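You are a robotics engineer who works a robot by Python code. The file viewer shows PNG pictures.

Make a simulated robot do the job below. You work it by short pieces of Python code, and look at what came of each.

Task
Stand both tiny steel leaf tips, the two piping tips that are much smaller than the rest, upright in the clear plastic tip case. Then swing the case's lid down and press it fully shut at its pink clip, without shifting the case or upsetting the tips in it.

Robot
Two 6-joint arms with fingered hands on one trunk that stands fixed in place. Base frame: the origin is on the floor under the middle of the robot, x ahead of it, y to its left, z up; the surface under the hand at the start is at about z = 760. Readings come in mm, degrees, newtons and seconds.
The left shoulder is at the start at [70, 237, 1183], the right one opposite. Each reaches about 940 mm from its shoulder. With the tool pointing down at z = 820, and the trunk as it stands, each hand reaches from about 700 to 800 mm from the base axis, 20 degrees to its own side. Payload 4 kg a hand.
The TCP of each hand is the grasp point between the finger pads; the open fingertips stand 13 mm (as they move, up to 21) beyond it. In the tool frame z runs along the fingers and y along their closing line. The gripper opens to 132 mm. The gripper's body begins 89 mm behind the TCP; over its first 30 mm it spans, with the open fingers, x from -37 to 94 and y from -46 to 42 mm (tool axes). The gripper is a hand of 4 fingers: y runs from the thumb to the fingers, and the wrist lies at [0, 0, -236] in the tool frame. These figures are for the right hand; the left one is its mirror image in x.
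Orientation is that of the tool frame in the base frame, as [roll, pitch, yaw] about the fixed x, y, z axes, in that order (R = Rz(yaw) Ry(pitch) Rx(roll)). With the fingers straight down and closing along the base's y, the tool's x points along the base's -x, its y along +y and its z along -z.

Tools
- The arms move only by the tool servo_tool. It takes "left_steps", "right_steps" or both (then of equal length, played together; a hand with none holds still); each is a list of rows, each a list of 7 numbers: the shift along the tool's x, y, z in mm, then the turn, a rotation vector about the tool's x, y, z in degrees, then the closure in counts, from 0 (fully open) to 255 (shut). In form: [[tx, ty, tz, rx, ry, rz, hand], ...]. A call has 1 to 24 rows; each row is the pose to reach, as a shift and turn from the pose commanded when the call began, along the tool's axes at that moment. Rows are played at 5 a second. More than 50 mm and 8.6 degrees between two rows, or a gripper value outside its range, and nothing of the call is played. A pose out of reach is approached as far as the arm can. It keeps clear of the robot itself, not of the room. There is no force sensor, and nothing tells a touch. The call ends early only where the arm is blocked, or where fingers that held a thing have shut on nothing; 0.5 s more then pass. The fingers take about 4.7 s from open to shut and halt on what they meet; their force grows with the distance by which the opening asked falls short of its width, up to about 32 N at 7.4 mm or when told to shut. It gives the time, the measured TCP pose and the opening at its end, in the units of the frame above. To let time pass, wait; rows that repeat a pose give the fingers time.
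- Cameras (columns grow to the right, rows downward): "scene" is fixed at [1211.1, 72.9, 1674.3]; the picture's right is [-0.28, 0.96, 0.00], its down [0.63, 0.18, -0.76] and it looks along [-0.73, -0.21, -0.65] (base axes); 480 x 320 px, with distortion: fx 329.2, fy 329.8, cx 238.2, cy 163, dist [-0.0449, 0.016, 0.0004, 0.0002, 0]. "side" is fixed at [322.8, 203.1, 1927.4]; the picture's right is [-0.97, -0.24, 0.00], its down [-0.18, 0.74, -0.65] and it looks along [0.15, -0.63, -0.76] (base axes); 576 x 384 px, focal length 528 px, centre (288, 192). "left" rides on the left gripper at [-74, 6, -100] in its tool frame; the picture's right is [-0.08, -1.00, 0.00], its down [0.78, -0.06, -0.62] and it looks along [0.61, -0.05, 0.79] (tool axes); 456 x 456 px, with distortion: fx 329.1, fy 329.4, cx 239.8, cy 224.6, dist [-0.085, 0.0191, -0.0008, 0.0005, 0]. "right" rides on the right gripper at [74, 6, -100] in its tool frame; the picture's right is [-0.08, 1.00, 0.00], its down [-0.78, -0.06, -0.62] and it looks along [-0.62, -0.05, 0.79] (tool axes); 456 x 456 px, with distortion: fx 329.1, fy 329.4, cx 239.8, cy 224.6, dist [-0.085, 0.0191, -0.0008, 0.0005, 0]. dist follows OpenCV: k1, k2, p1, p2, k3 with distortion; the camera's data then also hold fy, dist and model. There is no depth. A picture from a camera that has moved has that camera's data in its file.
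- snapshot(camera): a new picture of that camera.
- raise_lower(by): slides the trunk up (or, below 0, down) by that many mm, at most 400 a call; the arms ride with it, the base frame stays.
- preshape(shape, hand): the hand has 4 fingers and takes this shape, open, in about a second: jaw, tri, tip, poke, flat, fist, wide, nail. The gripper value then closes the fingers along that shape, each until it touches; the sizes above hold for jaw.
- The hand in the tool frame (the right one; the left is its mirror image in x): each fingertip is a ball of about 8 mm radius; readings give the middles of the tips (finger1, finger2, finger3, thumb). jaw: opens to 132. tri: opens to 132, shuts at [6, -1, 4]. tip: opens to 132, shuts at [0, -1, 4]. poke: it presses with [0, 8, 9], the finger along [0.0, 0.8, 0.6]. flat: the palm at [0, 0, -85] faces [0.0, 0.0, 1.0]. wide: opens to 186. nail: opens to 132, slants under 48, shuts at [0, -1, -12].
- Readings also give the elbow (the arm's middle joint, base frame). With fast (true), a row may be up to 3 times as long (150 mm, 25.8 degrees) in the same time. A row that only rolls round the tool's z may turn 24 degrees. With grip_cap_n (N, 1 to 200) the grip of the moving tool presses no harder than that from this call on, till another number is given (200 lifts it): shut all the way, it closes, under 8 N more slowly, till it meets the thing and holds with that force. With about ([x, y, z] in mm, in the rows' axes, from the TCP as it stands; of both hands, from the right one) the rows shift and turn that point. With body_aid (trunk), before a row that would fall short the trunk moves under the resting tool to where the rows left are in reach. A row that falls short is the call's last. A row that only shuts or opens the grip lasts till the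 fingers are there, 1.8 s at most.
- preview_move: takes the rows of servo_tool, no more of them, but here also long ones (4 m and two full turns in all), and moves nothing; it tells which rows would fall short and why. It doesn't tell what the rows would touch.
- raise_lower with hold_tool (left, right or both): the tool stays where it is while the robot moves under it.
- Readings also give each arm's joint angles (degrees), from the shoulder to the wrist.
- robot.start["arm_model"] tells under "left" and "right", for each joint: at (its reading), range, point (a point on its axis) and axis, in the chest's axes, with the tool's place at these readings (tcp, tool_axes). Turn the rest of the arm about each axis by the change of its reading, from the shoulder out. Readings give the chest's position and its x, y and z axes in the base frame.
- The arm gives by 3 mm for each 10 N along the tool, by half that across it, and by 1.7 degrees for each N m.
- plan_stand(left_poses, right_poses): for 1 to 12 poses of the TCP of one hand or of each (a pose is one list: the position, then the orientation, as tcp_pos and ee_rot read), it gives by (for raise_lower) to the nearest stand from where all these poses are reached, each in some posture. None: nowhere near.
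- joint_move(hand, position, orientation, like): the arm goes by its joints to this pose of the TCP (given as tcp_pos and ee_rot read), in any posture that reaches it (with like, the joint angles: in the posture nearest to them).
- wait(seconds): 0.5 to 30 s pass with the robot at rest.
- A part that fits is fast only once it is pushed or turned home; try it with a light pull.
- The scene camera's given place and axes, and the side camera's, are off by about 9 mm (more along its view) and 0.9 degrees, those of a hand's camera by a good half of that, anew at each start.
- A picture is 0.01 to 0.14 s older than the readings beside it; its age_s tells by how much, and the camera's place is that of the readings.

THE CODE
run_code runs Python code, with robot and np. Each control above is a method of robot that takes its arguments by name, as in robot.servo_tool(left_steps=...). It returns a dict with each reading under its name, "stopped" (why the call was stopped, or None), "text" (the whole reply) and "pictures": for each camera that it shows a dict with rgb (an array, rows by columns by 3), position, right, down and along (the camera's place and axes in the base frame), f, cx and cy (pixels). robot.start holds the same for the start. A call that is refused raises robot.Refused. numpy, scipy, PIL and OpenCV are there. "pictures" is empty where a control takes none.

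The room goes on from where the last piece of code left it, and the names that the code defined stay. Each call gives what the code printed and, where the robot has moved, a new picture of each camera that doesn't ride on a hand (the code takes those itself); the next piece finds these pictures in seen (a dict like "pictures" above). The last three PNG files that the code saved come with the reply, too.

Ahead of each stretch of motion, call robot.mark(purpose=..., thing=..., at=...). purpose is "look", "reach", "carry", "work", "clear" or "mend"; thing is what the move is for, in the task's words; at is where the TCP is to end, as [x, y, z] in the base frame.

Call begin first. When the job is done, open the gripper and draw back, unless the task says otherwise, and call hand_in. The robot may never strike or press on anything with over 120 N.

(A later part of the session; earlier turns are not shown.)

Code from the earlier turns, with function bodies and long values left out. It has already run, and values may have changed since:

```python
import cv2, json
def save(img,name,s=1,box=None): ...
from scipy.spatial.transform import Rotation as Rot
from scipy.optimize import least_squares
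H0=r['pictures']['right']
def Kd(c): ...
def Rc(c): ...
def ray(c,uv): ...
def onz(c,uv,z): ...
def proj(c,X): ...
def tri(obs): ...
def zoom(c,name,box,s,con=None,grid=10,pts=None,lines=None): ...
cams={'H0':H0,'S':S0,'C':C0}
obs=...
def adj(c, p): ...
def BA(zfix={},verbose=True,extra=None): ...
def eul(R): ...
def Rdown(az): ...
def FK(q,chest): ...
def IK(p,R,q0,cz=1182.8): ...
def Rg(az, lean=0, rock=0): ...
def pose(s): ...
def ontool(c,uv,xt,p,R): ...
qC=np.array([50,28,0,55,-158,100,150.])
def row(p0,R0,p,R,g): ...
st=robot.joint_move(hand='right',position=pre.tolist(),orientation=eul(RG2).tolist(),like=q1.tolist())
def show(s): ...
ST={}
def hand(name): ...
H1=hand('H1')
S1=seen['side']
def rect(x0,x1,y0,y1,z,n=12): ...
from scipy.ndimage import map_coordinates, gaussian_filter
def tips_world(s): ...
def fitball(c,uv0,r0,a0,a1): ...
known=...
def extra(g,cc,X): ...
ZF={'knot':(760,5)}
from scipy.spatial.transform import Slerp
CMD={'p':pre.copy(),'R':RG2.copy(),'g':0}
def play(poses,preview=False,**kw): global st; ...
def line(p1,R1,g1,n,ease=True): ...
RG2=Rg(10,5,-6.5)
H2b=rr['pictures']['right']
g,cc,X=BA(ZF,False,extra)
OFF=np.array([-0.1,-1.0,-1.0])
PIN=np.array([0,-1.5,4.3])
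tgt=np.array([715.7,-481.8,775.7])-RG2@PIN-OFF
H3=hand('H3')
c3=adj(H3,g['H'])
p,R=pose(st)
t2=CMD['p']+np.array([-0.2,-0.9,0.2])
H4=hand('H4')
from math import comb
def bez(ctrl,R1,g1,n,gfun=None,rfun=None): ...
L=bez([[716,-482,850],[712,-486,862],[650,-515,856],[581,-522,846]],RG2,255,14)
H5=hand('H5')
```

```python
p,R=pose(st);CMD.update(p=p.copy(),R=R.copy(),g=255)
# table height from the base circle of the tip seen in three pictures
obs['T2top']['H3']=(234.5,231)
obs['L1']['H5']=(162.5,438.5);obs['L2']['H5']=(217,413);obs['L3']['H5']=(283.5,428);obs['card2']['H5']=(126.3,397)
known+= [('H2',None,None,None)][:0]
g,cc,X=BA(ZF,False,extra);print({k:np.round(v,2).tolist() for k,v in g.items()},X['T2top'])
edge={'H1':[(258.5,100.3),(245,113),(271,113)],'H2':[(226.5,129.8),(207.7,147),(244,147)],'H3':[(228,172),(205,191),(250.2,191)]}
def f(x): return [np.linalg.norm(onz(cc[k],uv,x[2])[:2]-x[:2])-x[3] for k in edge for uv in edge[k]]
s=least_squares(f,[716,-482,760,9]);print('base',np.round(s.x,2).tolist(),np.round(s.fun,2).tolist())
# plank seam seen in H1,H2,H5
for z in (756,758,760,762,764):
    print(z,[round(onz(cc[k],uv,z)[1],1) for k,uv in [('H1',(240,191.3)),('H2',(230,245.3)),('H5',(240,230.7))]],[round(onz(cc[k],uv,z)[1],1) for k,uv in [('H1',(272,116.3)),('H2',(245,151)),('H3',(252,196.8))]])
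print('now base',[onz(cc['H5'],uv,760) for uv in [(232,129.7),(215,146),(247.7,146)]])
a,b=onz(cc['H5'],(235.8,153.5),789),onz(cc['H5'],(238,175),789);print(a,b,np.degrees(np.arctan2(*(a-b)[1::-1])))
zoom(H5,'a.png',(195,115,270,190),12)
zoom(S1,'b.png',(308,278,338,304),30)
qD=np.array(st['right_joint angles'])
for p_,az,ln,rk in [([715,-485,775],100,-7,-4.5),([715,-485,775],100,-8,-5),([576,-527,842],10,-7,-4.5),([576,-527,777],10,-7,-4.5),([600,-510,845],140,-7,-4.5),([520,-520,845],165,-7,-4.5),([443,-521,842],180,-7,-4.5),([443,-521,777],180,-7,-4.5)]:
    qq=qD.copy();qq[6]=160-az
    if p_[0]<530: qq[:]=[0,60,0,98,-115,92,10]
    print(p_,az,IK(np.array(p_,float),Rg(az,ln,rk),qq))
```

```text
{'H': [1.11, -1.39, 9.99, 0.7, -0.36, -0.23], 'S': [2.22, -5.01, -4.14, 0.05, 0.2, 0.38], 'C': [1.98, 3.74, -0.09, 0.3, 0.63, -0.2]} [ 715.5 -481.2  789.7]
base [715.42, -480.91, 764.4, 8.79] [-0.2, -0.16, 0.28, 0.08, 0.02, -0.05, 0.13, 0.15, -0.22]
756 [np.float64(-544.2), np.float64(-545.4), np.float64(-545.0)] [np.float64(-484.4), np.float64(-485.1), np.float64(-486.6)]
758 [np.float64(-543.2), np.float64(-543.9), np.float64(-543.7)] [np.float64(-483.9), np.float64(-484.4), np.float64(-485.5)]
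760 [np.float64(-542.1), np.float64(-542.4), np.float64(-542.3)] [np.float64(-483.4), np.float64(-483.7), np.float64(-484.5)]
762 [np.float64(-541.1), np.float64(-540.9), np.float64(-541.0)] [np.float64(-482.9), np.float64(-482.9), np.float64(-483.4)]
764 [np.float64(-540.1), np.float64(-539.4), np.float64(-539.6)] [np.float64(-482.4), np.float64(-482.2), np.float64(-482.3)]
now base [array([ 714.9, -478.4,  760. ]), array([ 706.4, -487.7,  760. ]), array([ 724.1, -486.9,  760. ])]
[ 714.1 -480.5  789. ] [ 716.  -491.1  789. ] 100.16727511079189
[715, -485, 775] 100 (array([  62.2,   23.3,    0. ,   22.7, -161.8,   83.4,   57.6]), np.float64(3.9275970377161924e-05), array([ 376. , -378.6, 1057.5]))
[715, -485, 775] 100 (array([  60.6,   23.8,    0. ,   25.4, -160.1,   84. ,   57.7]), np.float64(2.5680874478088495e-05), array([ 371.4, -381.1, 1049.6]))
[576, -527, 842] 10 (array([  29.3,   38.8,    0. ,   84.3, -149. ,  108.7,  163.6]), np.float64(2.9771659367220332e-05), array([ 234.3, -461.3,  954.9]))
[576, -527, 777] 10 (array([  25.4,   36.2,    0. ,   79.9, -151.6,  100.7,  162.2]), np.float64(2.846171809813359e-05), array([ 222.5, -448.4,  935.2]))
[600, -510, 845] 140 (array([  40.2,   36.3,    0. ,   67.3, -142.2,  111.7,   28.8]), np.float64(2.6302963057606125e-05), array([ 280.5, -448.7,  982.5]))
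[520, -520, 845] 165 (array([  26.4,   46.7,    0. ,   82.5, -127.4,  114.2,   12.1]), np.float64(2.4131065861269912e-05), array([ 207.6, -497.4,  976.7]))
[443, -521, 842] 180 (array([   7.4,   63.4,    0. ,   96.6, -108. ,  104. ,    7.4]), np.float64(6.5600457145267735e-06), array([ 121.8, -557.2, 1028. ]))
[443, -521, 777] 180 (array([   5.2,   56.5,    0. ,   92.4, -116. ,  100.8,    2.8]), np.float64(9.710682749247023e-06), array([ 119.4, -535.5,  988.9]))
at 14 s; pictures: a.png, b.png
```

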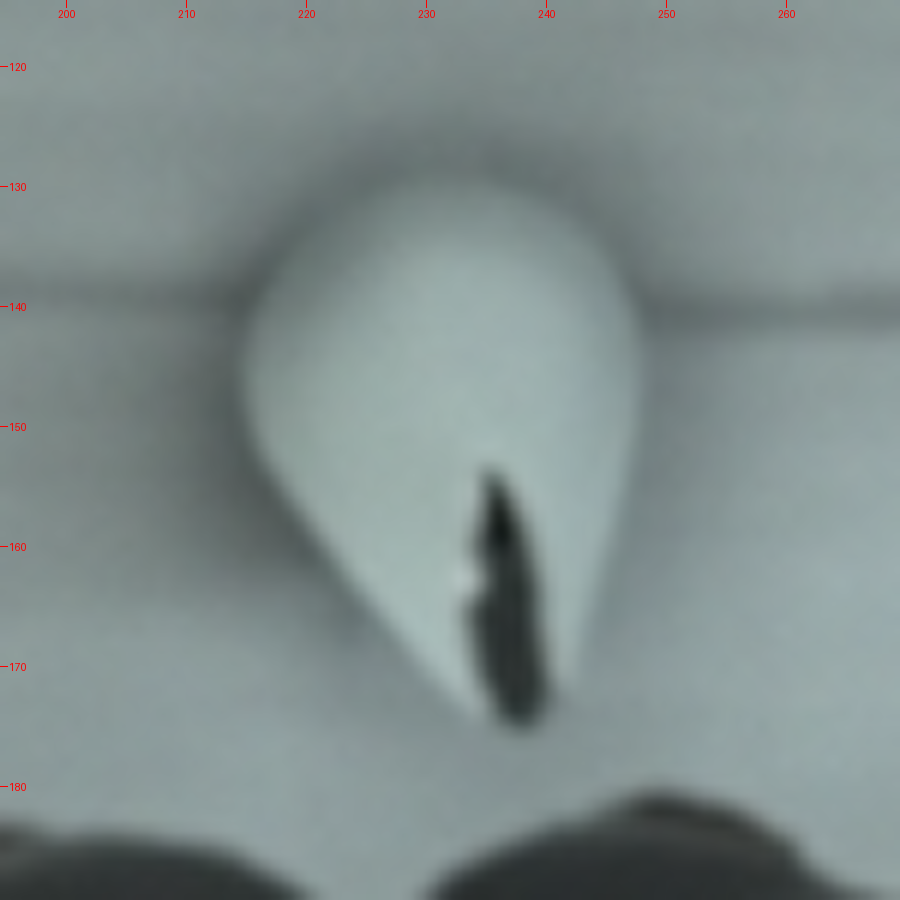

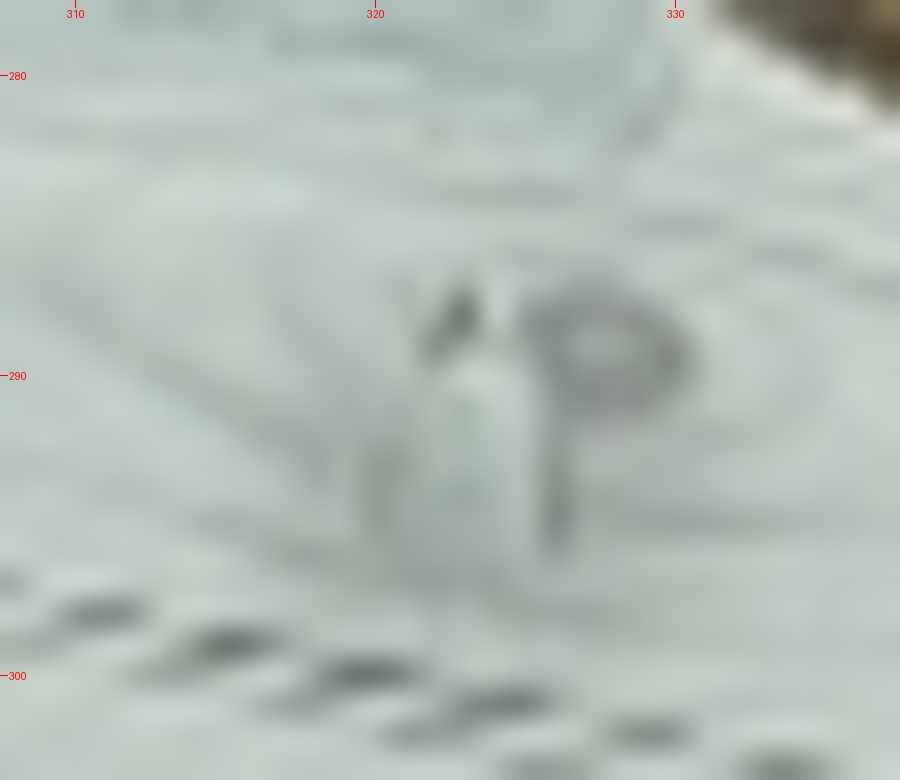

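```python
RG2b=Rg(100,-7.5,-4.5)
PIN=np.array([-0.3,-2.2,4.0])
tgt=np.array([715.0,-485.8,775.6])-RG2b@PIN
robot.mark(purpose='mend',thing='far tiny steel leaf tip',at=tgt.round().tolist())
L=bez([[714,-486,826],tgt+[0,0,30],tgt],RG2b,198,15,gfun=lambda t:255+(198-255)*min(1,t*2.5))
sl=Slerp([0,1],Rot.from_matrix([CMD['R'],RG2b]))
fr=np.cumsum([.5,.9,1,1,1,1,1,1,1,1,1,.8,.4,0,0]);fr/=fr[-1]
L=[(p_,sl(min(1,f_)).as_matrix(),g_) for (p_,_,g_),f_ in zip(L,fr)]
for p_,R_,g_ in L: print(p_,round(g_),IK(p_,R_,qD)[0])
play(L,preview=True);play(L)
H6=hand('H6');zoom(H6,'a.png',(100,100,360,300),4.5,grid=20);zoom(H6,'b.png',(0,0,456,456),2.3,grid=20)
```

```text
[ 710.5 -486.   831.3] 246 [  60.2   24.7    0.    35.6 -160.5   94.7  147.1]
[ 711.3 -485.9  829. ] 236 [  60.3   24.6    0.    35.  -160.6   94.2  140. ]
[ 712.1 -485.7  826. ] 226 [  60.4   24.5    0.    34.4 -160.8   93.5  132.1]
[ 712.7 -485.5  822.3] 217 [  60.4   24.4    0.    33.9 -160.8   92.9  124.2]
[ 713.2 -485.2  818.1] 208 [  60.3   24.3    0.    33.4 -160.9   92.2  116.3]
[ 713.5 -485.   813.6] 198 [  60.1   24.2    0.    32.9 -160.9   91.4  108.3]
[ 713.6 -484.7  808.8] 198 [  60.    24.1    0.    32.4 -160.9   90.7  100.4]
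[ 713.7 -484.5  804. ] 198 [  59.8   24.     0.    31.8 -160.8   89.9   92.5]
[ 713.8 -484.4  799.3] 198 [  59.7   24.     0.    31.3 -160.7   89.2   84.5]
[ 713.8 -484.3  794.7] 198 [  59.6   23.9    0.    30.7 -160.7   88.4   76.5]
[ 713.8 -484.2  790.5] 198 [  59.6   23.8    0.    30.1 -160.6   87.7   68.6]
[ 713.8 -484.1  786.8] 198 [  59.6   23.8    0.    29.5 -160.5   87.1   62.1]
[ 713.8 -484.1  783.6] 198 [  59.6   23.7    0.    28.8 -160.6   86.5   58.8]
[ 713.8 -484.1  781.2] 198 [  59.7   23.7    0.    28.2 -160.6   86.    58.7]
[ 713.8 -484.1  779.7] 198 [  59.8   23.7    0.    27.8 -160.6   85.7   58.6]
every row is in reach
right fingertips at the last pose, as now bent (base frame): [[671.0, -389.0, 797.0], [713.0, -478.0, 776.0], [716.0, -381.0, 803.0], [715.0, -493.0, 777.0]]
clock: 17.6
right_tcp_pos: [713.0, -483.8, 780.4]
right_ee_rot: [175.3, 7.3, -169.9]
right_grip_width: 30.2
right_shape: tip
right_fingertips: [[23.3, 102.9, -11.5], [0.3, 22.8, 4.9], [-22.6, 103.1, -11.9], [-0.3, -24.2, 2.6]]
right_joint angles: [60.0, 23.6, 0.0, 27.8, -160.6, 86.0, 58.7]
right_elbow: [373.9, -382.5, 1044.7]
right joints allow a turn about the tool's z of: [110.0, -230.0]
trunk travel left (down, up): [-665.0, 275.0]
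chest position: [0.4, -1.4, 1182.6]
chest axes: [[1.0, -0.0001, -0.0003], [0.0001, 1.0, 0.0], [0.0003, 0.0, 1.0]] | stopped: None
err [-0.8  0.3  0.7] [0.2 0.2 0.1]
at 18 s; pictures: scene, side, a.png, b.png
```

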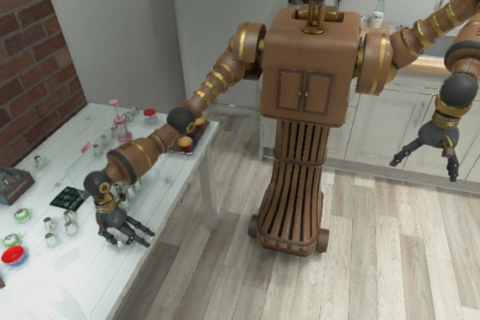

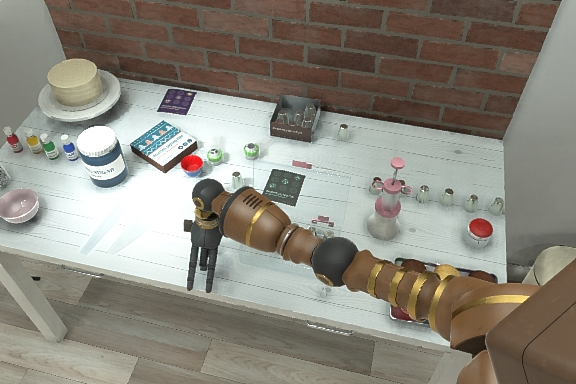

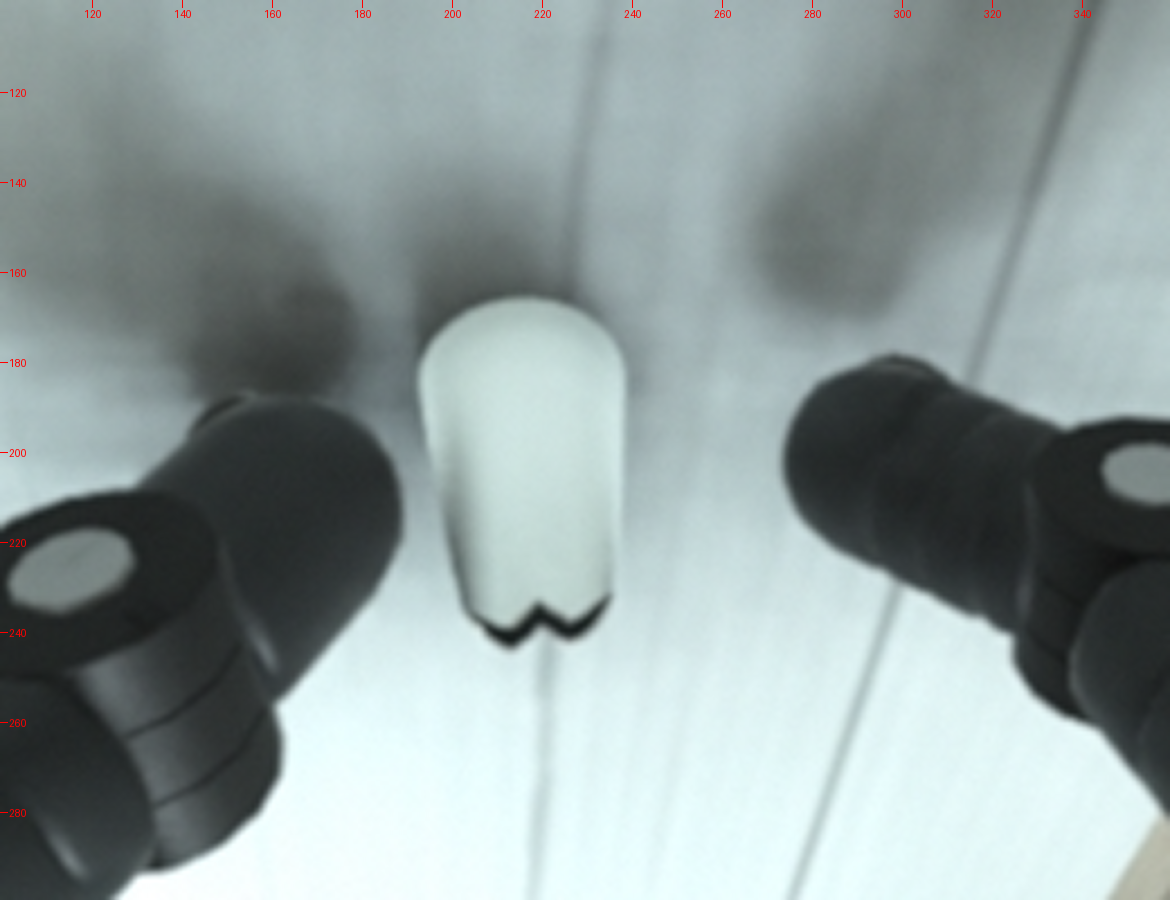

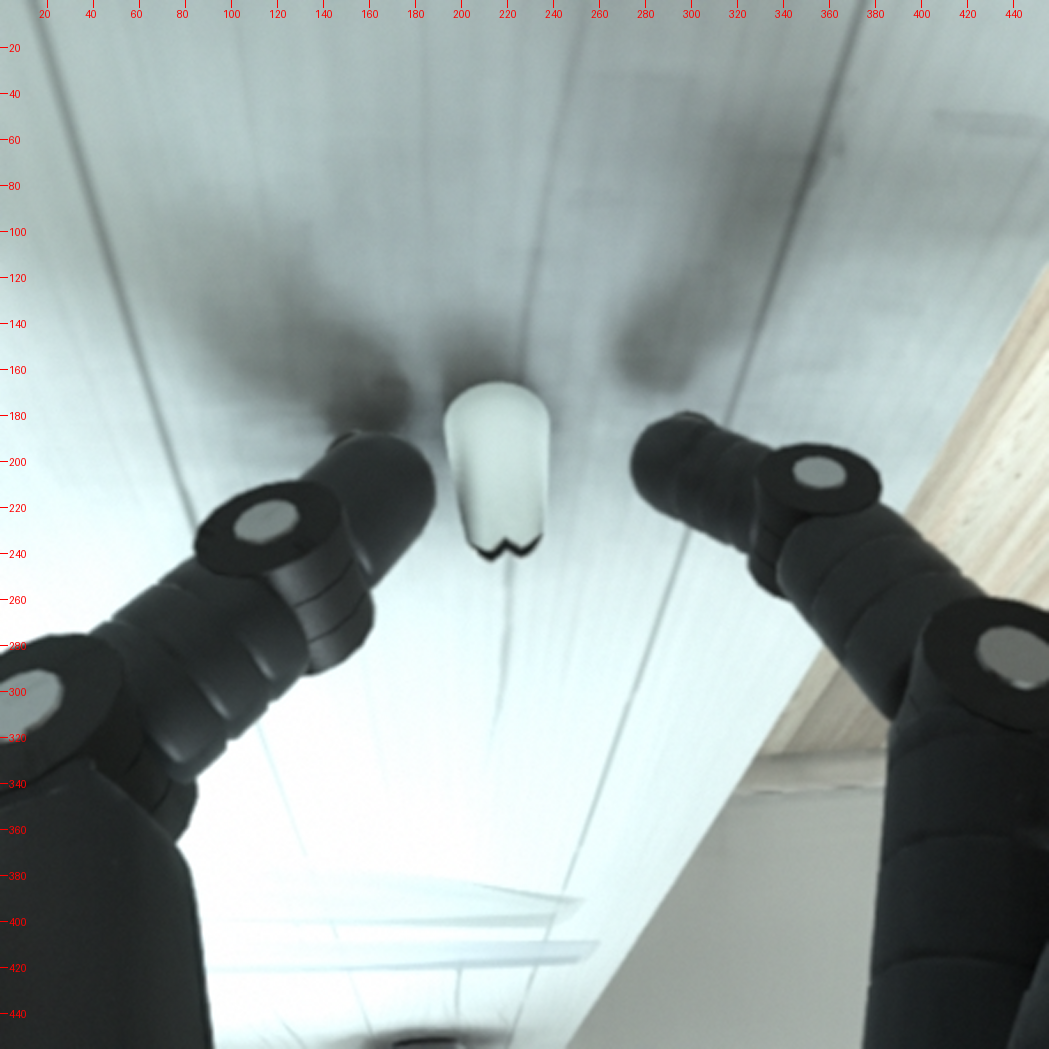

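```python
def ridge(c,pts,horizontal=True,w=4):
    G=gaussian_filter(c['rgb'].astype(float).mean(2),(0.6,2) if horizontal else (1.2,.6));out=[]
    for u,v in pts:
        d=np.arange(-w,w,.1)
        val=map_coordinates(G,[v+d,u+0*d] if horizontal else [v+0*d,u+d],order=3)
        val=val-np.linspace(val[0],val[-1],len(val));i=np.argmin(val)
        out.append((u,v+d[i]) if horizontal else (u+d[i],v))
    return out
lines={'A':{'H1':ridge(H1,[(150,189.3),(240,191.3),(330,194),(400,196.3)]),'H2':ridge(H2b,[(170,245.3),(230,245.3),(320,246.3)]),'H5':ridge(H5,[(100,229.5),(240,230.7),(400,233)]),
            'H6':ridge(H6,[(24,20),(44,100),(62,165),(80,228)],False),'H0':ridge(H0,[(135,15),(146,75),(188,255),(195,285)],False,3)},
       'B':{'H1':ridge(H1,[(20,42.7),(130,48),(260,57.5),(430,76.5)]),'H2':ridge(H2b,[(20,59),(130,64.5),(260,73),(430,91)]),'H5':ridge(H5,[(20,52.5),(130,58),(260,66.5),(430,85)]),
            'H6':ridge(H6,[(370,15),(347,90),(316,180),(290,256),(245,390)],False),'H0':ridge(H0,[(210,20),(217,100),(226,175),(235,255)],False,3)}}
lines['B']['H3']=ridge(H3,[(250,102),(340,110)])
obs['T2b']={'H5':(236.8,164.3),'H6':(219,235.5)}
known+=[('H6',pose(st)[0]+pose(st)[1]@np.array([0,22.8,4.9]),tuple(fitball(H6,(295,202),22,110,240)[0]),2.5),('H6',pose(st)[0]+pose(st)[1]@np.array([0,-24.6,3.2]),tuple(fitball(H6,(164,213),25,-30,90)[0]),2.5)]
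circ={'T2a':edge,'T2b':{'H5':[(232,129.7),(215,146),(247.7,146)],'H6':[(217,165.2),(192.7,184),(238.5,183)]}}
def BA2(verbose=True,pos_sd=.8,rot_sd=.12):
    names=list(obs);hk=[k for k in cams if k[0]=='H'];ck=list(circ)
    X0=np.array([tri([(cams[k],np.array(uv)) for k,uv in obs[n].items()])[0] for n in names])
    ex0=np.r_[761,9,-542,0,-445,0,np.concatenate([onz(cams[list(circ[k])[0]],list(circ[k].values())[0][1],761)[:2]*.5+.5*onz(cams[list(circ[k])[0]],list(circ[k].values())[0][2],761)[:2] for k in ck])];ne=len(ex0)
    def unpack(x):
        ex=x[:ne];x=x[ne:]
        g={'H':x[:6],'S':x[6:12],'C':x[12:18]};e=x[18:18+6*len(hk)].reshape(-1,6)
        cc={k:adj(c,g[k[0]]+(e[hk.index(k)] if k in hk else 0)) for k,c in cams.items()}
        return ex,g,e,cc,x[18+6*len(hk):].reshape(-1,3)
    def f(x):
        ex,g,e,cc,X=unpack(x);zt=ex[0]
        res=[g['H']/[4,4,8,.5,.5,.5],g['S']/[6,6,9,.6,.6,.6],g['C']/[6,6,9,.6,.6,.6],(e/([pos_sd]*3+[rot_sd]*3)).ravel()]
        for k in cc:
            idx=[i for i,n in enumerate(names) if k in obs[n]]
            if idx: res.append(((proj(cc[k],X[idx])-np.array([obs[names[i]][k] for i in idx]))/(0.7 if k[0]=='H' else 0.4)).ravel())
        res.append([(X[names.index('knot'),2]-zt)/.2]+[(X[names.index(n),2]-zt-1)/.7 for n in ('card1','card2','card3','card4')])
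        res.append(extra(g,cc,None))
        for j,n in enumerate('AB'):
            for k,L_ in lines[n].items():
                Q=np.array([onz(cc[k],uv,zt) for uv in L_]);res.append((Q[:,1]-ex[2+2*j]-ex[3+2*j]*(Q[:,0]-700)/1000)/(1.0 if k=='H0' else .4))
        for j,n in enumerate(ck):
            res.append([(np.linalg.norm(onz(cc[k],uv,zt+(1 if i else 0))[:2]-ex[6+2*j:8+2*j])-ex[1])/.3 for k in circ[n] for i,uv in enumerate(circ[n][k])])
        return np.concatenate(res)
    s=least_squares(f,np.concatenate([ex0,np.zeros(18+6*len(hk)),X0.ravel()]),loss='soft_l1',f_scale=2,max_nfev=30)
    ex,g,e,cc,X=unpack(s.x)
    print('cost',round(s.cost,1),'ex',np.round(ex,2).tolist());print({k:np.round(v,2).tolist() for k,v in g.items()})
    if verbose:
        for k,ee in zip(hk,e): print(k,np.round(cc[k]['position']-cams[k]['position']-Rc(cams[k]).T@g['H'][:3],1),np.round(ee[3:],2).tolist())
    return ex,g,cc,dict(zip(names,X))
ex,g,cc,X=BA2()
for n in ['T1top','T2top','T2b','F1','F5','B5','K1','K4','clip']:print(n,X[n],{k:np.round(proj(cc[k],X[n])[0]-uv,1).tolist() for k,uv in obs[n].items()})
print([ (k,np.round(proj(cc[k],w)[0]-uv,1).tolist()) for k,w,uv,s in known])
def intool(k,Xw):
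    # world point -> tool frame of picture k, through the fitted camera
    p,R=pose(ST[k]);cn=adj(cams[k],g['H']);xc=Rc(cc[k])@(np.array(Xw)-cc[k]['position'])
    return cn['position']+Rc(cn).T@xc
for k,c_ in (('H3',ex[6:8]),('H6',ex[8:10])):
    p,R=pose(ST[k]);print(k,'tip base in reading frame',intool(k,np.r_[c_,ex[0]]),'pinch',p+R@PIN)
```

```text
cost 37.0 ex [760.97, 8.84, -542.04, -7.54, -447.2, -5.66, 716.36, -482.24, 715.86, -487.14]
{'H': [1.86, -0.96, 10.85, 0.54, -0.28, -0.43], 'S': [0.01, -4.94, -4.58, 0.07, 0.09, 0.28], 'C': [2.08, 3.0, -1.65, 0.39, 0.6, -0.27]}
H0 [0.3 0.  0.1] [0.09, -0.0, 0.01]
H1 [-0.6  0.1 -0.2] [0.03, 0.01, 0.0]
H2 [-0.3 -0.3 -0.4] [-0.03, 0.09, -0.06]
H3 [ 0.2  0.3 -0.1] [-0.02, -0.02, 0.0]
H4 [-0. -0.  0.] [-0.0, 0.0, -0.0]
H5 [ 0.7 -0.4  0.3] [0.02, -0.07, 0.01]
H6 [-0.6  0.1  0.1] [-0.07, -0.02, 0.01]
T1top [ 397.5 -463.2  790.9] {'H0': [-0.1, 0.3], 'S': [0.1, 0.1]}
T2top [ 716.4 -482.1  788.2] {'H0': [0.7, 0.0], 'S': [-0.3, 0.1], 'C': [-0.2, 0.1], 'H1': [-0.1, 0.2], 'H2': [0.2, -0.0], 'H3': [-0.2, 0.0]}
T2b [ 716.3 -487.1  787.3] {'H5': [0.3, 0.7], 'H6': [0.4, -0.3]}
F1 [ 416.6 -569.2  808.2] {'H0': [-0.0, -0.0], 'S': [-0.0, 0.0], 'C': [0.0, -0.0]}
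F5 [ 603.1 -570.8  807.3] {'H0': [-0.2, -0.4], 'S': [-0.5, -0.1], 'H1': [-0.2, -0.0]}
B5 [ 602.9 -616.7  807.4] {'H0': [-0.3, 0.3], 'S': [-0.0, -0.0], 'C': [-0.0, -0.1], 'H1': [-0.1, -0.3]}
K1 [ 415.7 -648.1  808.7] {'H0': [0.1, 0.2], 'S': [0.2, -0.0], 'C': [0.0, 0.1]}
K4 [ 602.2 -647.6  809.2] {'H0': [0.3, -0.2], 'S': [0.0, 0.0], 'C': [-0.2, -0.1], 'H1': [-0.0, 0.0]}
clip [ 509.3 -691.4  972.7] {'S': [0.0, -0.1], 'C': [0.1, 0.1]}
[('H1', [1.6, -2.4]), ('H1', [-0.7, -1.5]), ('S', [0.3, -0.1]), ('S', [-0.0, -0.0]), ('S', [0.1, -0.1]), ('S', [-0.0, -0.1]), ('C', [0.3, -0.2]), ('C', [0.4, -0.1]), ('C', [0.3, 0.3]), ('H6', [-0.9, -1.3]), ('H6', [-8.9, 0.8])]
H3 tip base in reading frame [ 716.1 -482.6  761.1] pinch [ 715.  -479.9  775.5]
H6 tip base in reading frame [ 716.6 -487.3  761. ] pinch [ 714.1 -485.5  776.3]
at 18 s; pictures: none, as the robot has not moved
```

```python
print(known[-1][2],known[-2][2])
known=known[:-2]
p,R=pose(st)
known+=[('H6',p+R@np.array([0,21.5,6.]),(295,201.6),3.),('H6',p+R@np.array([0,-23.8,4.2]),(164.3,213),3.)]
ex,g,cc,X=BA2(False)
print([ (k,np.round(proj(cc[k],w)[0]-uv,1).tolist()) for k,w,uv,s in known])
cn=adj(H6,g['H'])
PIN=ontool(cn,(228.7,207),-0.2,p,R);print('PIN',PIN)
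b=intool('H6',np.r_[ex[8:10],ex[0]]);print(b,p+R@PIN)
d=b+[0,0,11.3]-(p+R@PIN);print('shift',d)
```

```text
(np.float64(168.07259136405287), np.float64(212.39993383742922)) (np.float64(294.8228375930747), np.float64(201.90002202655765))
cost 34.4 ex [760.44, 8.85, -542.04, -7.6, -447.14, -5.68, 716.41, -482.21, 715.88, -487.1]
{'H': [1.86, -1.18, 11.14, 0.52, -0.28, -0.43], 'S': [0.17, -5.56, -4.57, 0.1, 0.1, 0.26], 'C': [1.84, 2.53, -1.73, 0.41, 0.58, -0.25]}
[('H1', [2.0, -1.9]), ('H1', [-1.1, -0.9]), ('S', [0.3, -0.2]), ('S', [-0.0, -0.0]), ('S', [0.1, -0.1]), ('S', [-0.0, -0.1]), ('C', [0.3, -0.2]), ('C', [0.3, -0.1]), ('C', [0.2, 0.2]), ('H6', [-5.0, -1.5]), ('H6', [-2.7, -0.7])]
PIN [-0.2 -0.2  3.7]
[ 716.6 -487.2  760.6] [ 713.6 -483.6  776.8]
shift [ 3.  -3.7 -4.9]
at 18 s; pictures: none, as the robot has not moved
```

```python
play(line(CMD['p']+[2.8,-3.7,-4.4],RG2b,198,3))
H7=hand('H7');cn=adj(H7,g['H']);p,R=pose(st)
def circle(c,r,n=40): return np.array([[c[0]+r*np.cos(a),c[1]+r*np.sin(a),c[2]] for a in np.linspace(0,2*np.pi,n)])
pw=p+R@PIN;print(pw)
zoom(H7,'a.png',(130,130,330,280),6,grid=10,lines=[proj(cn,circle([pw[0],pw[1],760.6],8.85))],pts=proj(cn,[pw,[pw[0],pw[1],787]]))
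```

```text
clock: 18.4
right_tcp_pos: [715.9, -485.5, 776.9]
right_ee_rot: [175.3, 7.3, -169.9]
right_grip_width: 30.3
right_shape: tip
right_fingertips: [[23.3, 102.9, -11.5], [0.3, 22.8, 4.9], [-22.6, 103.1, -11.9], [-0.3, -24.2, 2.6]]
right_joint angles: [62.9, 23.5, 0.0, 21.9, -161.6, 83.1, 57.3]
right_elbow: [373.4, -380.2, 1060.9]
right joints allow a turn about the tool's z of: [110.0, -230.0]
trunk travel left (down, up): [-665.0, 275.0]
chest position: [-0.0, -1.2, 1182.6]
chest axes: [[1.0, -0.0001, 0.0], [0.0001, 1.0, -0.0002], [0.0, 0.0002, 1.0]] | stopped: None
err [-0.7  2.3  1.6] [0.2 0.2 0.1]
[ 716.5 -485.3  773.3]
at 18 s; pictures: scene, side, a.png
```

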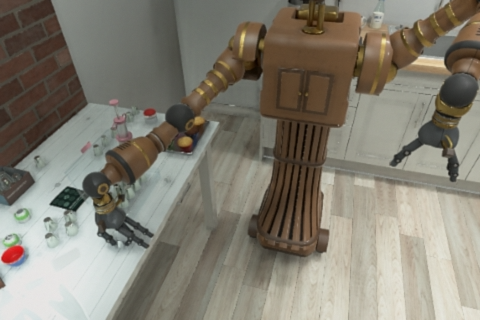

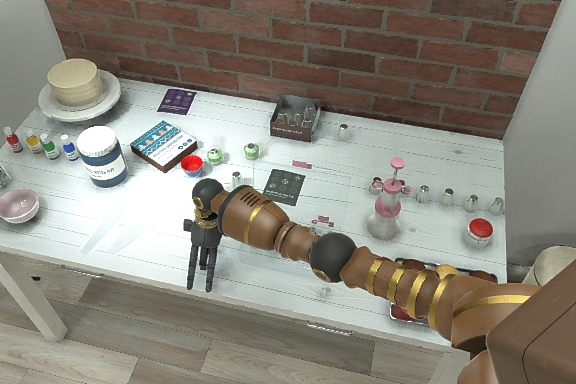

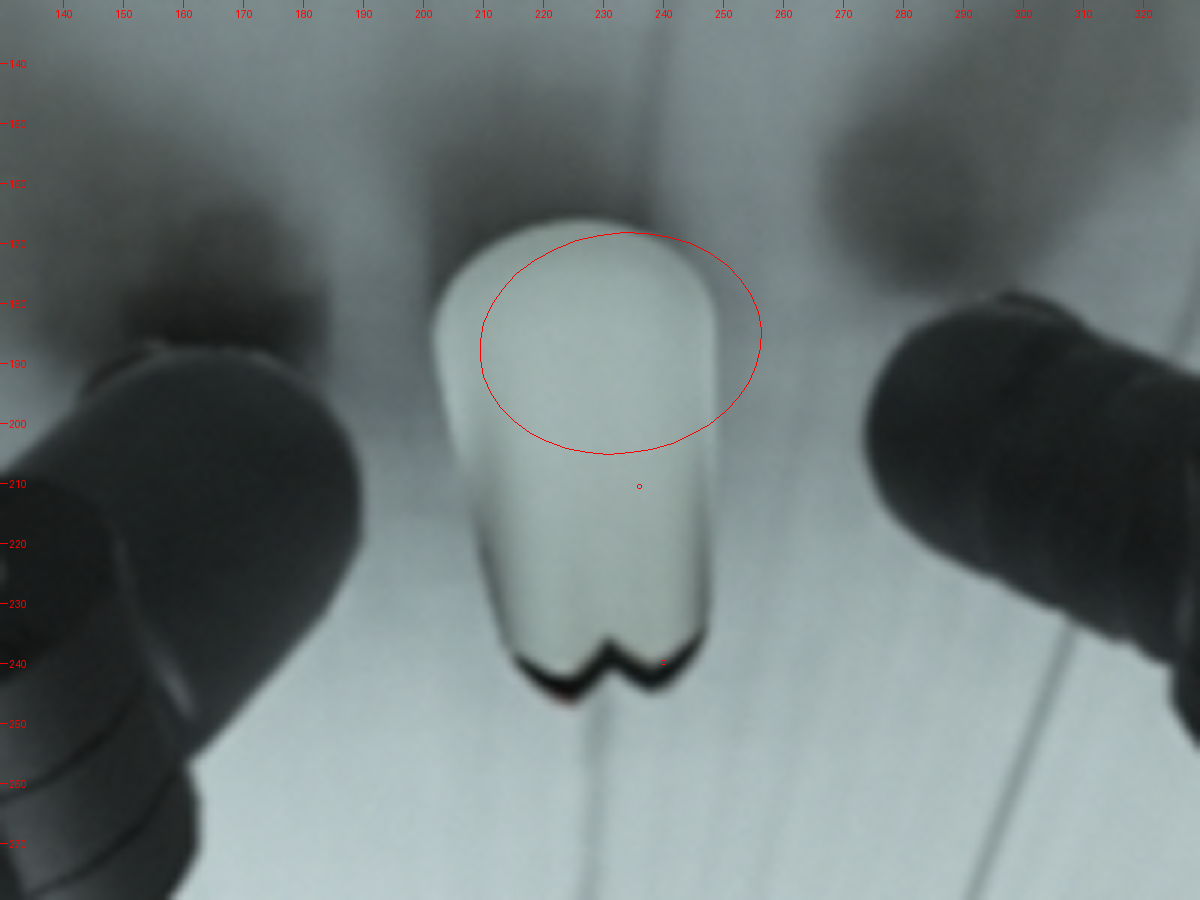

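```python
ST['H0']=robot.start
Rs=[];Ts=[]
for k in cams:
    if k[0]=='H':
        p,R=pose(ST[k]);t=R.T@(cams[k]['position']-p);Rr=R.T@Rc(cams[k]).T;Rs.append(Rr);Ts.append(t);print(k,t,np.round(Rot.from_matrix(Rr@Rs[0].T).as_rotvec(degrees=True),2).tolist())
RCT=Rot.from_matrix(Rs).mean().as_matrix();print(np.mean(Ts,0),np.round(RCT.T,3).tolist())
TCT=np.array([74,6,-100.])
def toolpose(c):
    R=Rc(c).T@RCT.T;return np.array(c['position'])-R@TCT,R
cm={'H1':[688,-484,890],'H2':[715,-484,820],'H3':[716.9,-481,781.1],'H4':[716.7,-481.9,781.3],'H6':[713.8,-484.1,779.7],'H7':CMD['p']}
for k in cm: print(k,'cam-derived minus cmd',toolpose(cams[k])[0]-cm[k],'reading minus cmd',pose(ST[k])[0]-cm[k])
```

```text
H0 [ 74.6   5.5 -98.8] [0.0, 0.0, 0.0]
H1 [ 72.6   7.  -99.4] [-0.07, 0.0, 0.06]
H2 [  74.     5.5 -100.9] [-0.14, -0.07, -0.12]
H3 [  72.2    5.5 -100.1] [0.07, -0.03, -0.02]
H4 [  72.8    5.8 -100.1] [-0.02, -0.03, -0.1]
H5 [  73.9    5.4 -100.4] [-0.04, 0.02, 0.08]
H6 [ 71.6   6.9 -98.6] [-0.12, -0.03, 0.08]
H7 [ 73.4   4.4 -98.5] [-0.1, -0.07, -0.04]
[ 73.2   5.8 -99.6] [[-0.078, 0.997, 0.001], [-0.785, -0.061, -0.617], [-0.615, -0.049, 0.787]]
H1 cam-derived minus cmd [ 0.5 -1.9 -1.1] reading minus cmd [-0.8 -0.8 -0.4]
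H2 cam-derived minus cmd [ 0.  -1.3 -0.4] reading minus cmd [ 0.3 -1.1 -1.3]
H3 cam-derived minus cmd [-0.6 -0.7 -1.5] reading minus cmd [-0.2  1.3 -1.4]
H4 cam-derived minus cmd [ 0.1  0.3 -0.5] reading minus cmd [ 0.   1.5 -0.5]
H6 cam-derived minus cmd [ 1.5  1.8 -0.3] reading minus cmd [-0.8  0.3  0.7]
H7 cam-derived minus cmd [0.3 1.1 0.1] reading minus cmd [-0.7  2.3  1.6]
at 18 s; pictures: none, as the robot has not moved
```

```python
TCT=np.array([73.7,5.9,-99.8])
RAW={k:cams[k] for k in cams if k[0]=='H'};POSE={}
def fuse(k,cmd=None):
    p1,R1=toolpose(RAW[k]);p2,R2=pose(ST[k])
    p=(p1+p2)/2 if cmd is None else (p1+p2+np.array(cmd))/3
    R=Rot.from_matrix([R1,R2]).mean().as_matrix();POSE[k]=(p,R)
    c=dict(RAW[k]);c['position']=p+R@TCT;c['right'],c['down'],c['along']=(R@RCT).T;cams[k]=c
for k in RAW: fuse(k,cm.get(k) if k in('H1','H2','H3','H4') else (np.array(cm[k])+[0.1,1.4,0.5] if k in cm else None))
CT0=dict(H7);CT0['position']=TCT;CT0['right'],CT0['down'],CT0['along']=RCT.T
knownT=[((0,74,5.1),(438.3,191.9),2.),((0,-76,4.5),(30.6,221.6),3.),((0,22.4,5.1),(295,201.6),2.5),((0,-24.4,3.2),(164.3,213),2.5)]
known=[k for k in known if k[0][0]!='H']
def extra(g,cc,X):
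    ct=adj(CT0,g['H'])
    return np.concatenate([(proj(cc[k],w)[0]-uv)/s for k,w,uv,s in known]+[(proj(ct,w)[0]-uv)/s for w,uv,s in knownT])
circ['T2b']['H7']=[(227,165.7),(201.7,185),(248.7,184)];obs['T2b']['H7']=(231,238.5)
ex,g,cc,X=BA2(True,.45,.08)
CT=adj(CT0,g['H']);print('cam in tool',CT['position'],[np.round(proj(CT,w)[0]-uv,1).tolist() for w,uv,s in knownT])
I3=np.eye(3);PIN=ontool(CT,(228.7,207),-0.1,np.zeros(3),I3);print('PIN',PIN)
def truepose(k):
    R=Rc(cc[k]).T@Rc(CT);return cc[k]['position']-R@CT['position'],R
for k,c_ in (('H3',ex[6:8]),('H7',ex[8:10])):
    p,R=truepose(k);print(k,'pinch',p+R@PIN,'tip',c_,'table',ex[0],'tip in tool',R.T@(np.r_[c_,(p+R@PIN)[2]]-p)-PIN)
```

```text
cost 62.1 ex [761.72, 8.81, -542.0, -5.38, -447.32, -5.18, 716.22, -482.23, 715.6, -487.2]
{'H': [2.44, -0.39, 10.91, 0.49, -0.13, -0.35], 'S': [-1.5, -1.75, -6.2, -0.07, 0.02, 0.19], 'C': [1.53, 3.14, -2.8, 0.41, 0.54, -0.44]}
H0 [-0.2 -0.  -0. ] [-0.01, 0.0, 0.03]
H1 [-0.2 -0.5 -0.2] [0.03, 0.01, -0.03]
H2 [-0.5 -0.4  0. ] [0.01, 0.08, -0.03]
H3 [-0.4  0.  -0.1] [-0.0, 0.02, 0.0]
H4 [ 0.  0. -0.] [0.0, 0.0, 0.0]
H5 [ 0.1 -0.1  0.4] [0.05, -0.02, 0.0]
H6 [-0.2  0.4 -0.1] [-0.03, -0.04, 0.01]
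H7 [-0.1  0.4  0. ] [-0.0, -0.02, -0.0]
cam in tool [ 67.1   7.8 -91. ] [[0.9, -1.1], [1.8, -1.5], [0.1, -1.3], [-0.3, -0.4]]
PIN [-0.1 -1.2  4. ]
H3 pinch [ 715.5 -480.5  776. ] tip [ 716.2 -482.2] table 761.71823101938 tip in tool [-1.8  0.5 -0.1]
H7 pinch [ 717.1 -486.5  772.1] tip [ 715.6 -487.2] table 761.71823101938 tip in tool [ 1.6 -0.4 -0.2]
at 18 s; pictures: none, as the robot has not moved
```

```python
def hand(name,cmd=True):
    h=robot.snapshot(camera='right')['pictures']['right'];RAW[name]=h;ST[name]=st;fuse(name,CMD['p'] if cmd else None)
    c=cams.pop(name);PIC[name]=c;return adj(c,g['H'])
PIC={}
t2=CMD['p']+np.array([-1.3,-0.5,0.4])
play([(t2,RG2b,198),(t2,RG2b,255),(t2,RG2b,255)],grip_cap_n=2.5)
H8=hand('H8');zoom(H8,'a.png',(130,130,330,280),5,grid=10)
w0=st['right_grip_width'];pg2=t2.copy()
if 9<w0<18:
    play([(t2+[0,0,2.5],RG2b,255),(t2+[0,0,6],RG2b,255)])
    H9=hand('H9');zoom(H9,'b.png',(130,130,330,280),5,grid=10)
```

```text
clock: 20.1
right_tcp_pos: [716.0, -486.3, 776.2]
right_ee_rot: [175.3, 7.3, -170.0]
right_grip_width: 11.0
right_shape: tip
right_fingertips: [[22.6, 94.2, -4.1], [0.3, 12.6, 5.5], [-22.6, 94.3, -4.6], [0.7, -16.0, 3.3]]
right_joint angles: [62.3, 23.6, 0.0, 22.9, -161.4, 83.6, 57.5]
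right_elbow: [375.9, -380.3, 1059.0]
right joints allow a turn about the tool's z of: [110.0, -230.0]
trunk travel left (down, up): [-665.0, 275.0]
chest position: [0.2, -1.3, 1182.6]
chest axes: [[1.0, -0.0001, -0.0002], [0.0001, 1.0, -0.0001], [0.0002, 0.0001, 1.0]] | stopped: None
err [0.7 2.  0.5] [0.2 0.2 0. ]
clock: 20.9
right_tcp_pos: [715.5, -488.1, 782.0]
right_ee_rot: [175.3, 7.3, -170.0]
right_grip_width: 11.0
right_shape: tip
right_fingertips: [[23.3, 95.9, -6.2], [-0.1, 11.7, 4.9], [-23.0, 95.5, -5.8], [0.7, -16.0, 3.3]]
right_joint angles: [62.0, 23.8, 0.0, 24.4, -161.2, 84.8, 57.8]
right_elbow: [373.9, -380.8, 1056.6]
right joints allow a turn about the tool's z of: [110.0, -230.0]
trunk travel left (down, up): [-665.0, 275.0]
chest position: [0.4, -1.3, 1182.6]
chest axes: [[1.0, -0.0001, -0.0003], [0.0001, 1.0, -0.0001], [0.0003, 0.0001, 1.0]] | stopped: None
err [0.2 0.2 0.3] [0.2 0.2 0. ]
at 21 s; pictures: scene, side, a.png, b.png
```

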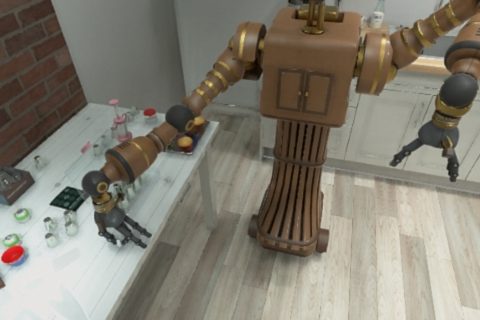

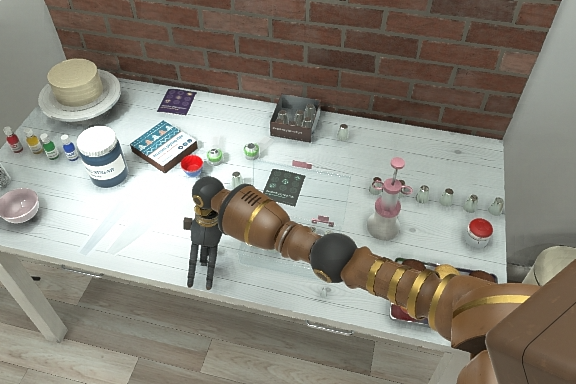

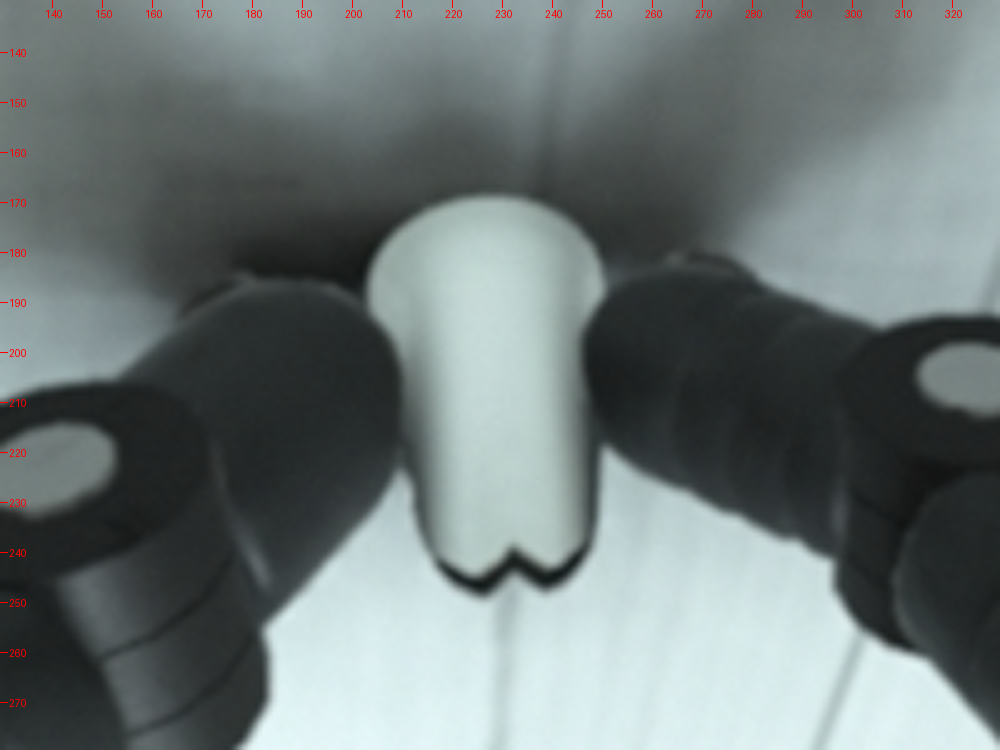

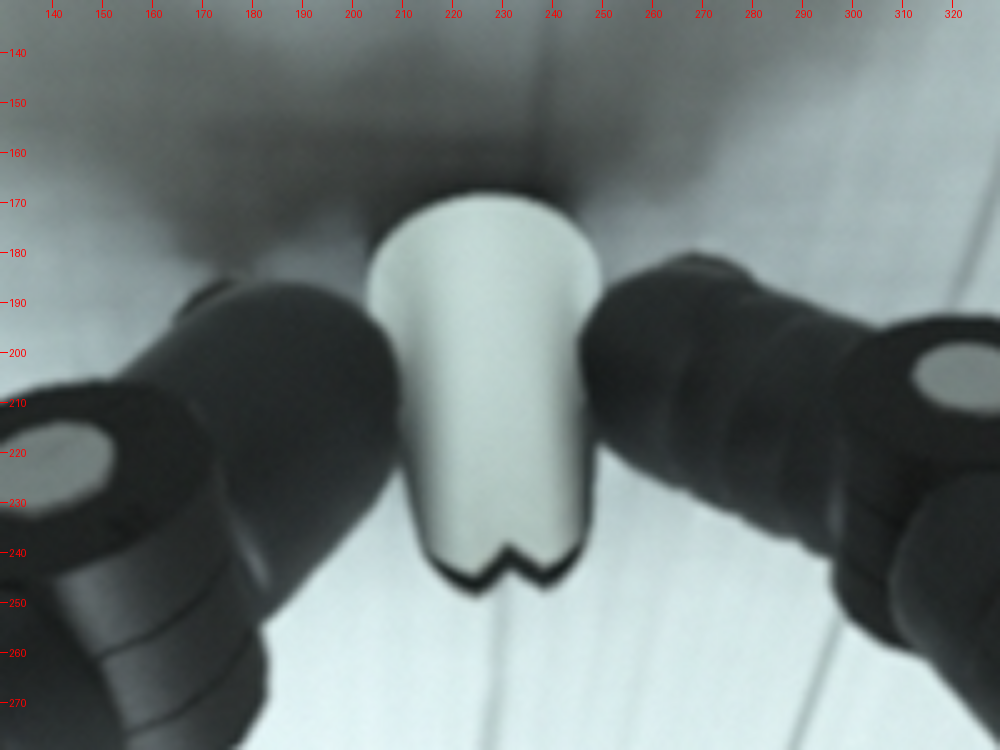

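```python
h=robot.snapshot(camera='right')['pictures']['right']
def slip(a,b):
    A=a['rgb'][228:254,210:252].mean(2).astype(np.float32);B=b['rgb'][218:264,200:262].mean(2).astype(np.float32)
    m=cv2.matchTemplate(B,A,cv2.TM_CCOEFF_NORMED);i=np.unravel_index(m.argmax(),m.shape);return np.array(i)-10,m.max()
sh,sc=slip(H9,h);print(sh,sc)
if np.abs(sh).max()<=1 and sc>.8:
    RP2=Rg(7,-7.5,-4.5)
    robot.mark(purpose='carry',thing='far tiny steel leaf tip',at=[575,-525,778])
    L=bez([[715,-488,850],[712,-490,858],[650,-515,852],[575.5,-525,838]],RP2,255,18)
    sl=Slerp([0,1],Rot.from_matrix([CMD['R'],RP2]))
    fr=np.cumsum([0,.2,.5,.8,1,1,1,1,1,1,1,1,1,1,.8,.5,.2,0]);fr/=fr[-1]
    L=[(p_,sl(min(1,f_)).as_matrix(),255) for (p_,_,g_),f_ in zip(L,fr)]
    qq=np.array(st['right_joint angles']);Q=[]
    for p_,R_,g_ in L: qq=IK(p_,R_,qq)[0];Q.append(qq)
    print(np.min(Q,0),np.max(Q,0));play(L,preview=True)
    play(L)
    H10=hand('H10');zoom(H10,'a.png',(0,0,456,456),2.3,grid=20)
    p,R=POSE['H10'];pw=p+R@PIN
    zoom(H10,'b.png',(0,0,456,260),2.6,grid=20,con=(90,230),lines=[proj(H10,circle([pw[0],pw[1],763.5],8.8))],pts=np.r_[proj(H10,rect(480,629,-499.3,-546,811)),proj(H10,rect(480,631,-497,-546,761))])
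```

```text
[0 0] 0.9998306
[  29.    23.9    0.    26.3 -161.    85.6   58.1] [  61.2   38.1    0.    84.6 -150.4  108.8  166.5]
every row is in reach
right fingertips at the last pose, as now bent (base frame): [[667.0, -488.0, 850.0], [587.0, -523.0, 835.0], [672.0, -533.0, 856.0], [559.0, -527.0, 834.0]]
clock: 24.8
right_tcp_pos: [575.7, -524.9, 839.5]
right_ee_rot: [175.5, 7.4, 97.1]
right_grip_width: 11.0
right_shape: tip
right_fingertips: [[23.3, 95.9, -6.2], [-0.1, 11.7, 4.9], [-23.0, 95.5, -5.8], [0.7, -16.0, 3.3]]
right_joint angles: [29.2, 38.1, 0.0, 84.7, -150.3, 109.1, 166.5]
right_elbow: [235.2, -460.5, 951.3]
right joints allow a turn about the tool's z of: [0.0, -330.0]
trunk travel left (down, up): [-665.0, 275.0]
chest position: [0.2, -1.5, 1182.6]
chest axes: [[1.0, -0.0001, -0.0001], [0.0001, 1.0, 0.0001], [0.0001, -0.0001, 1.0]] | stopped: None
err [0.2 0.1 1.5] [0.1 0.  0.1]
at 25 s; pictures: scene, side, a.png, b.png
```

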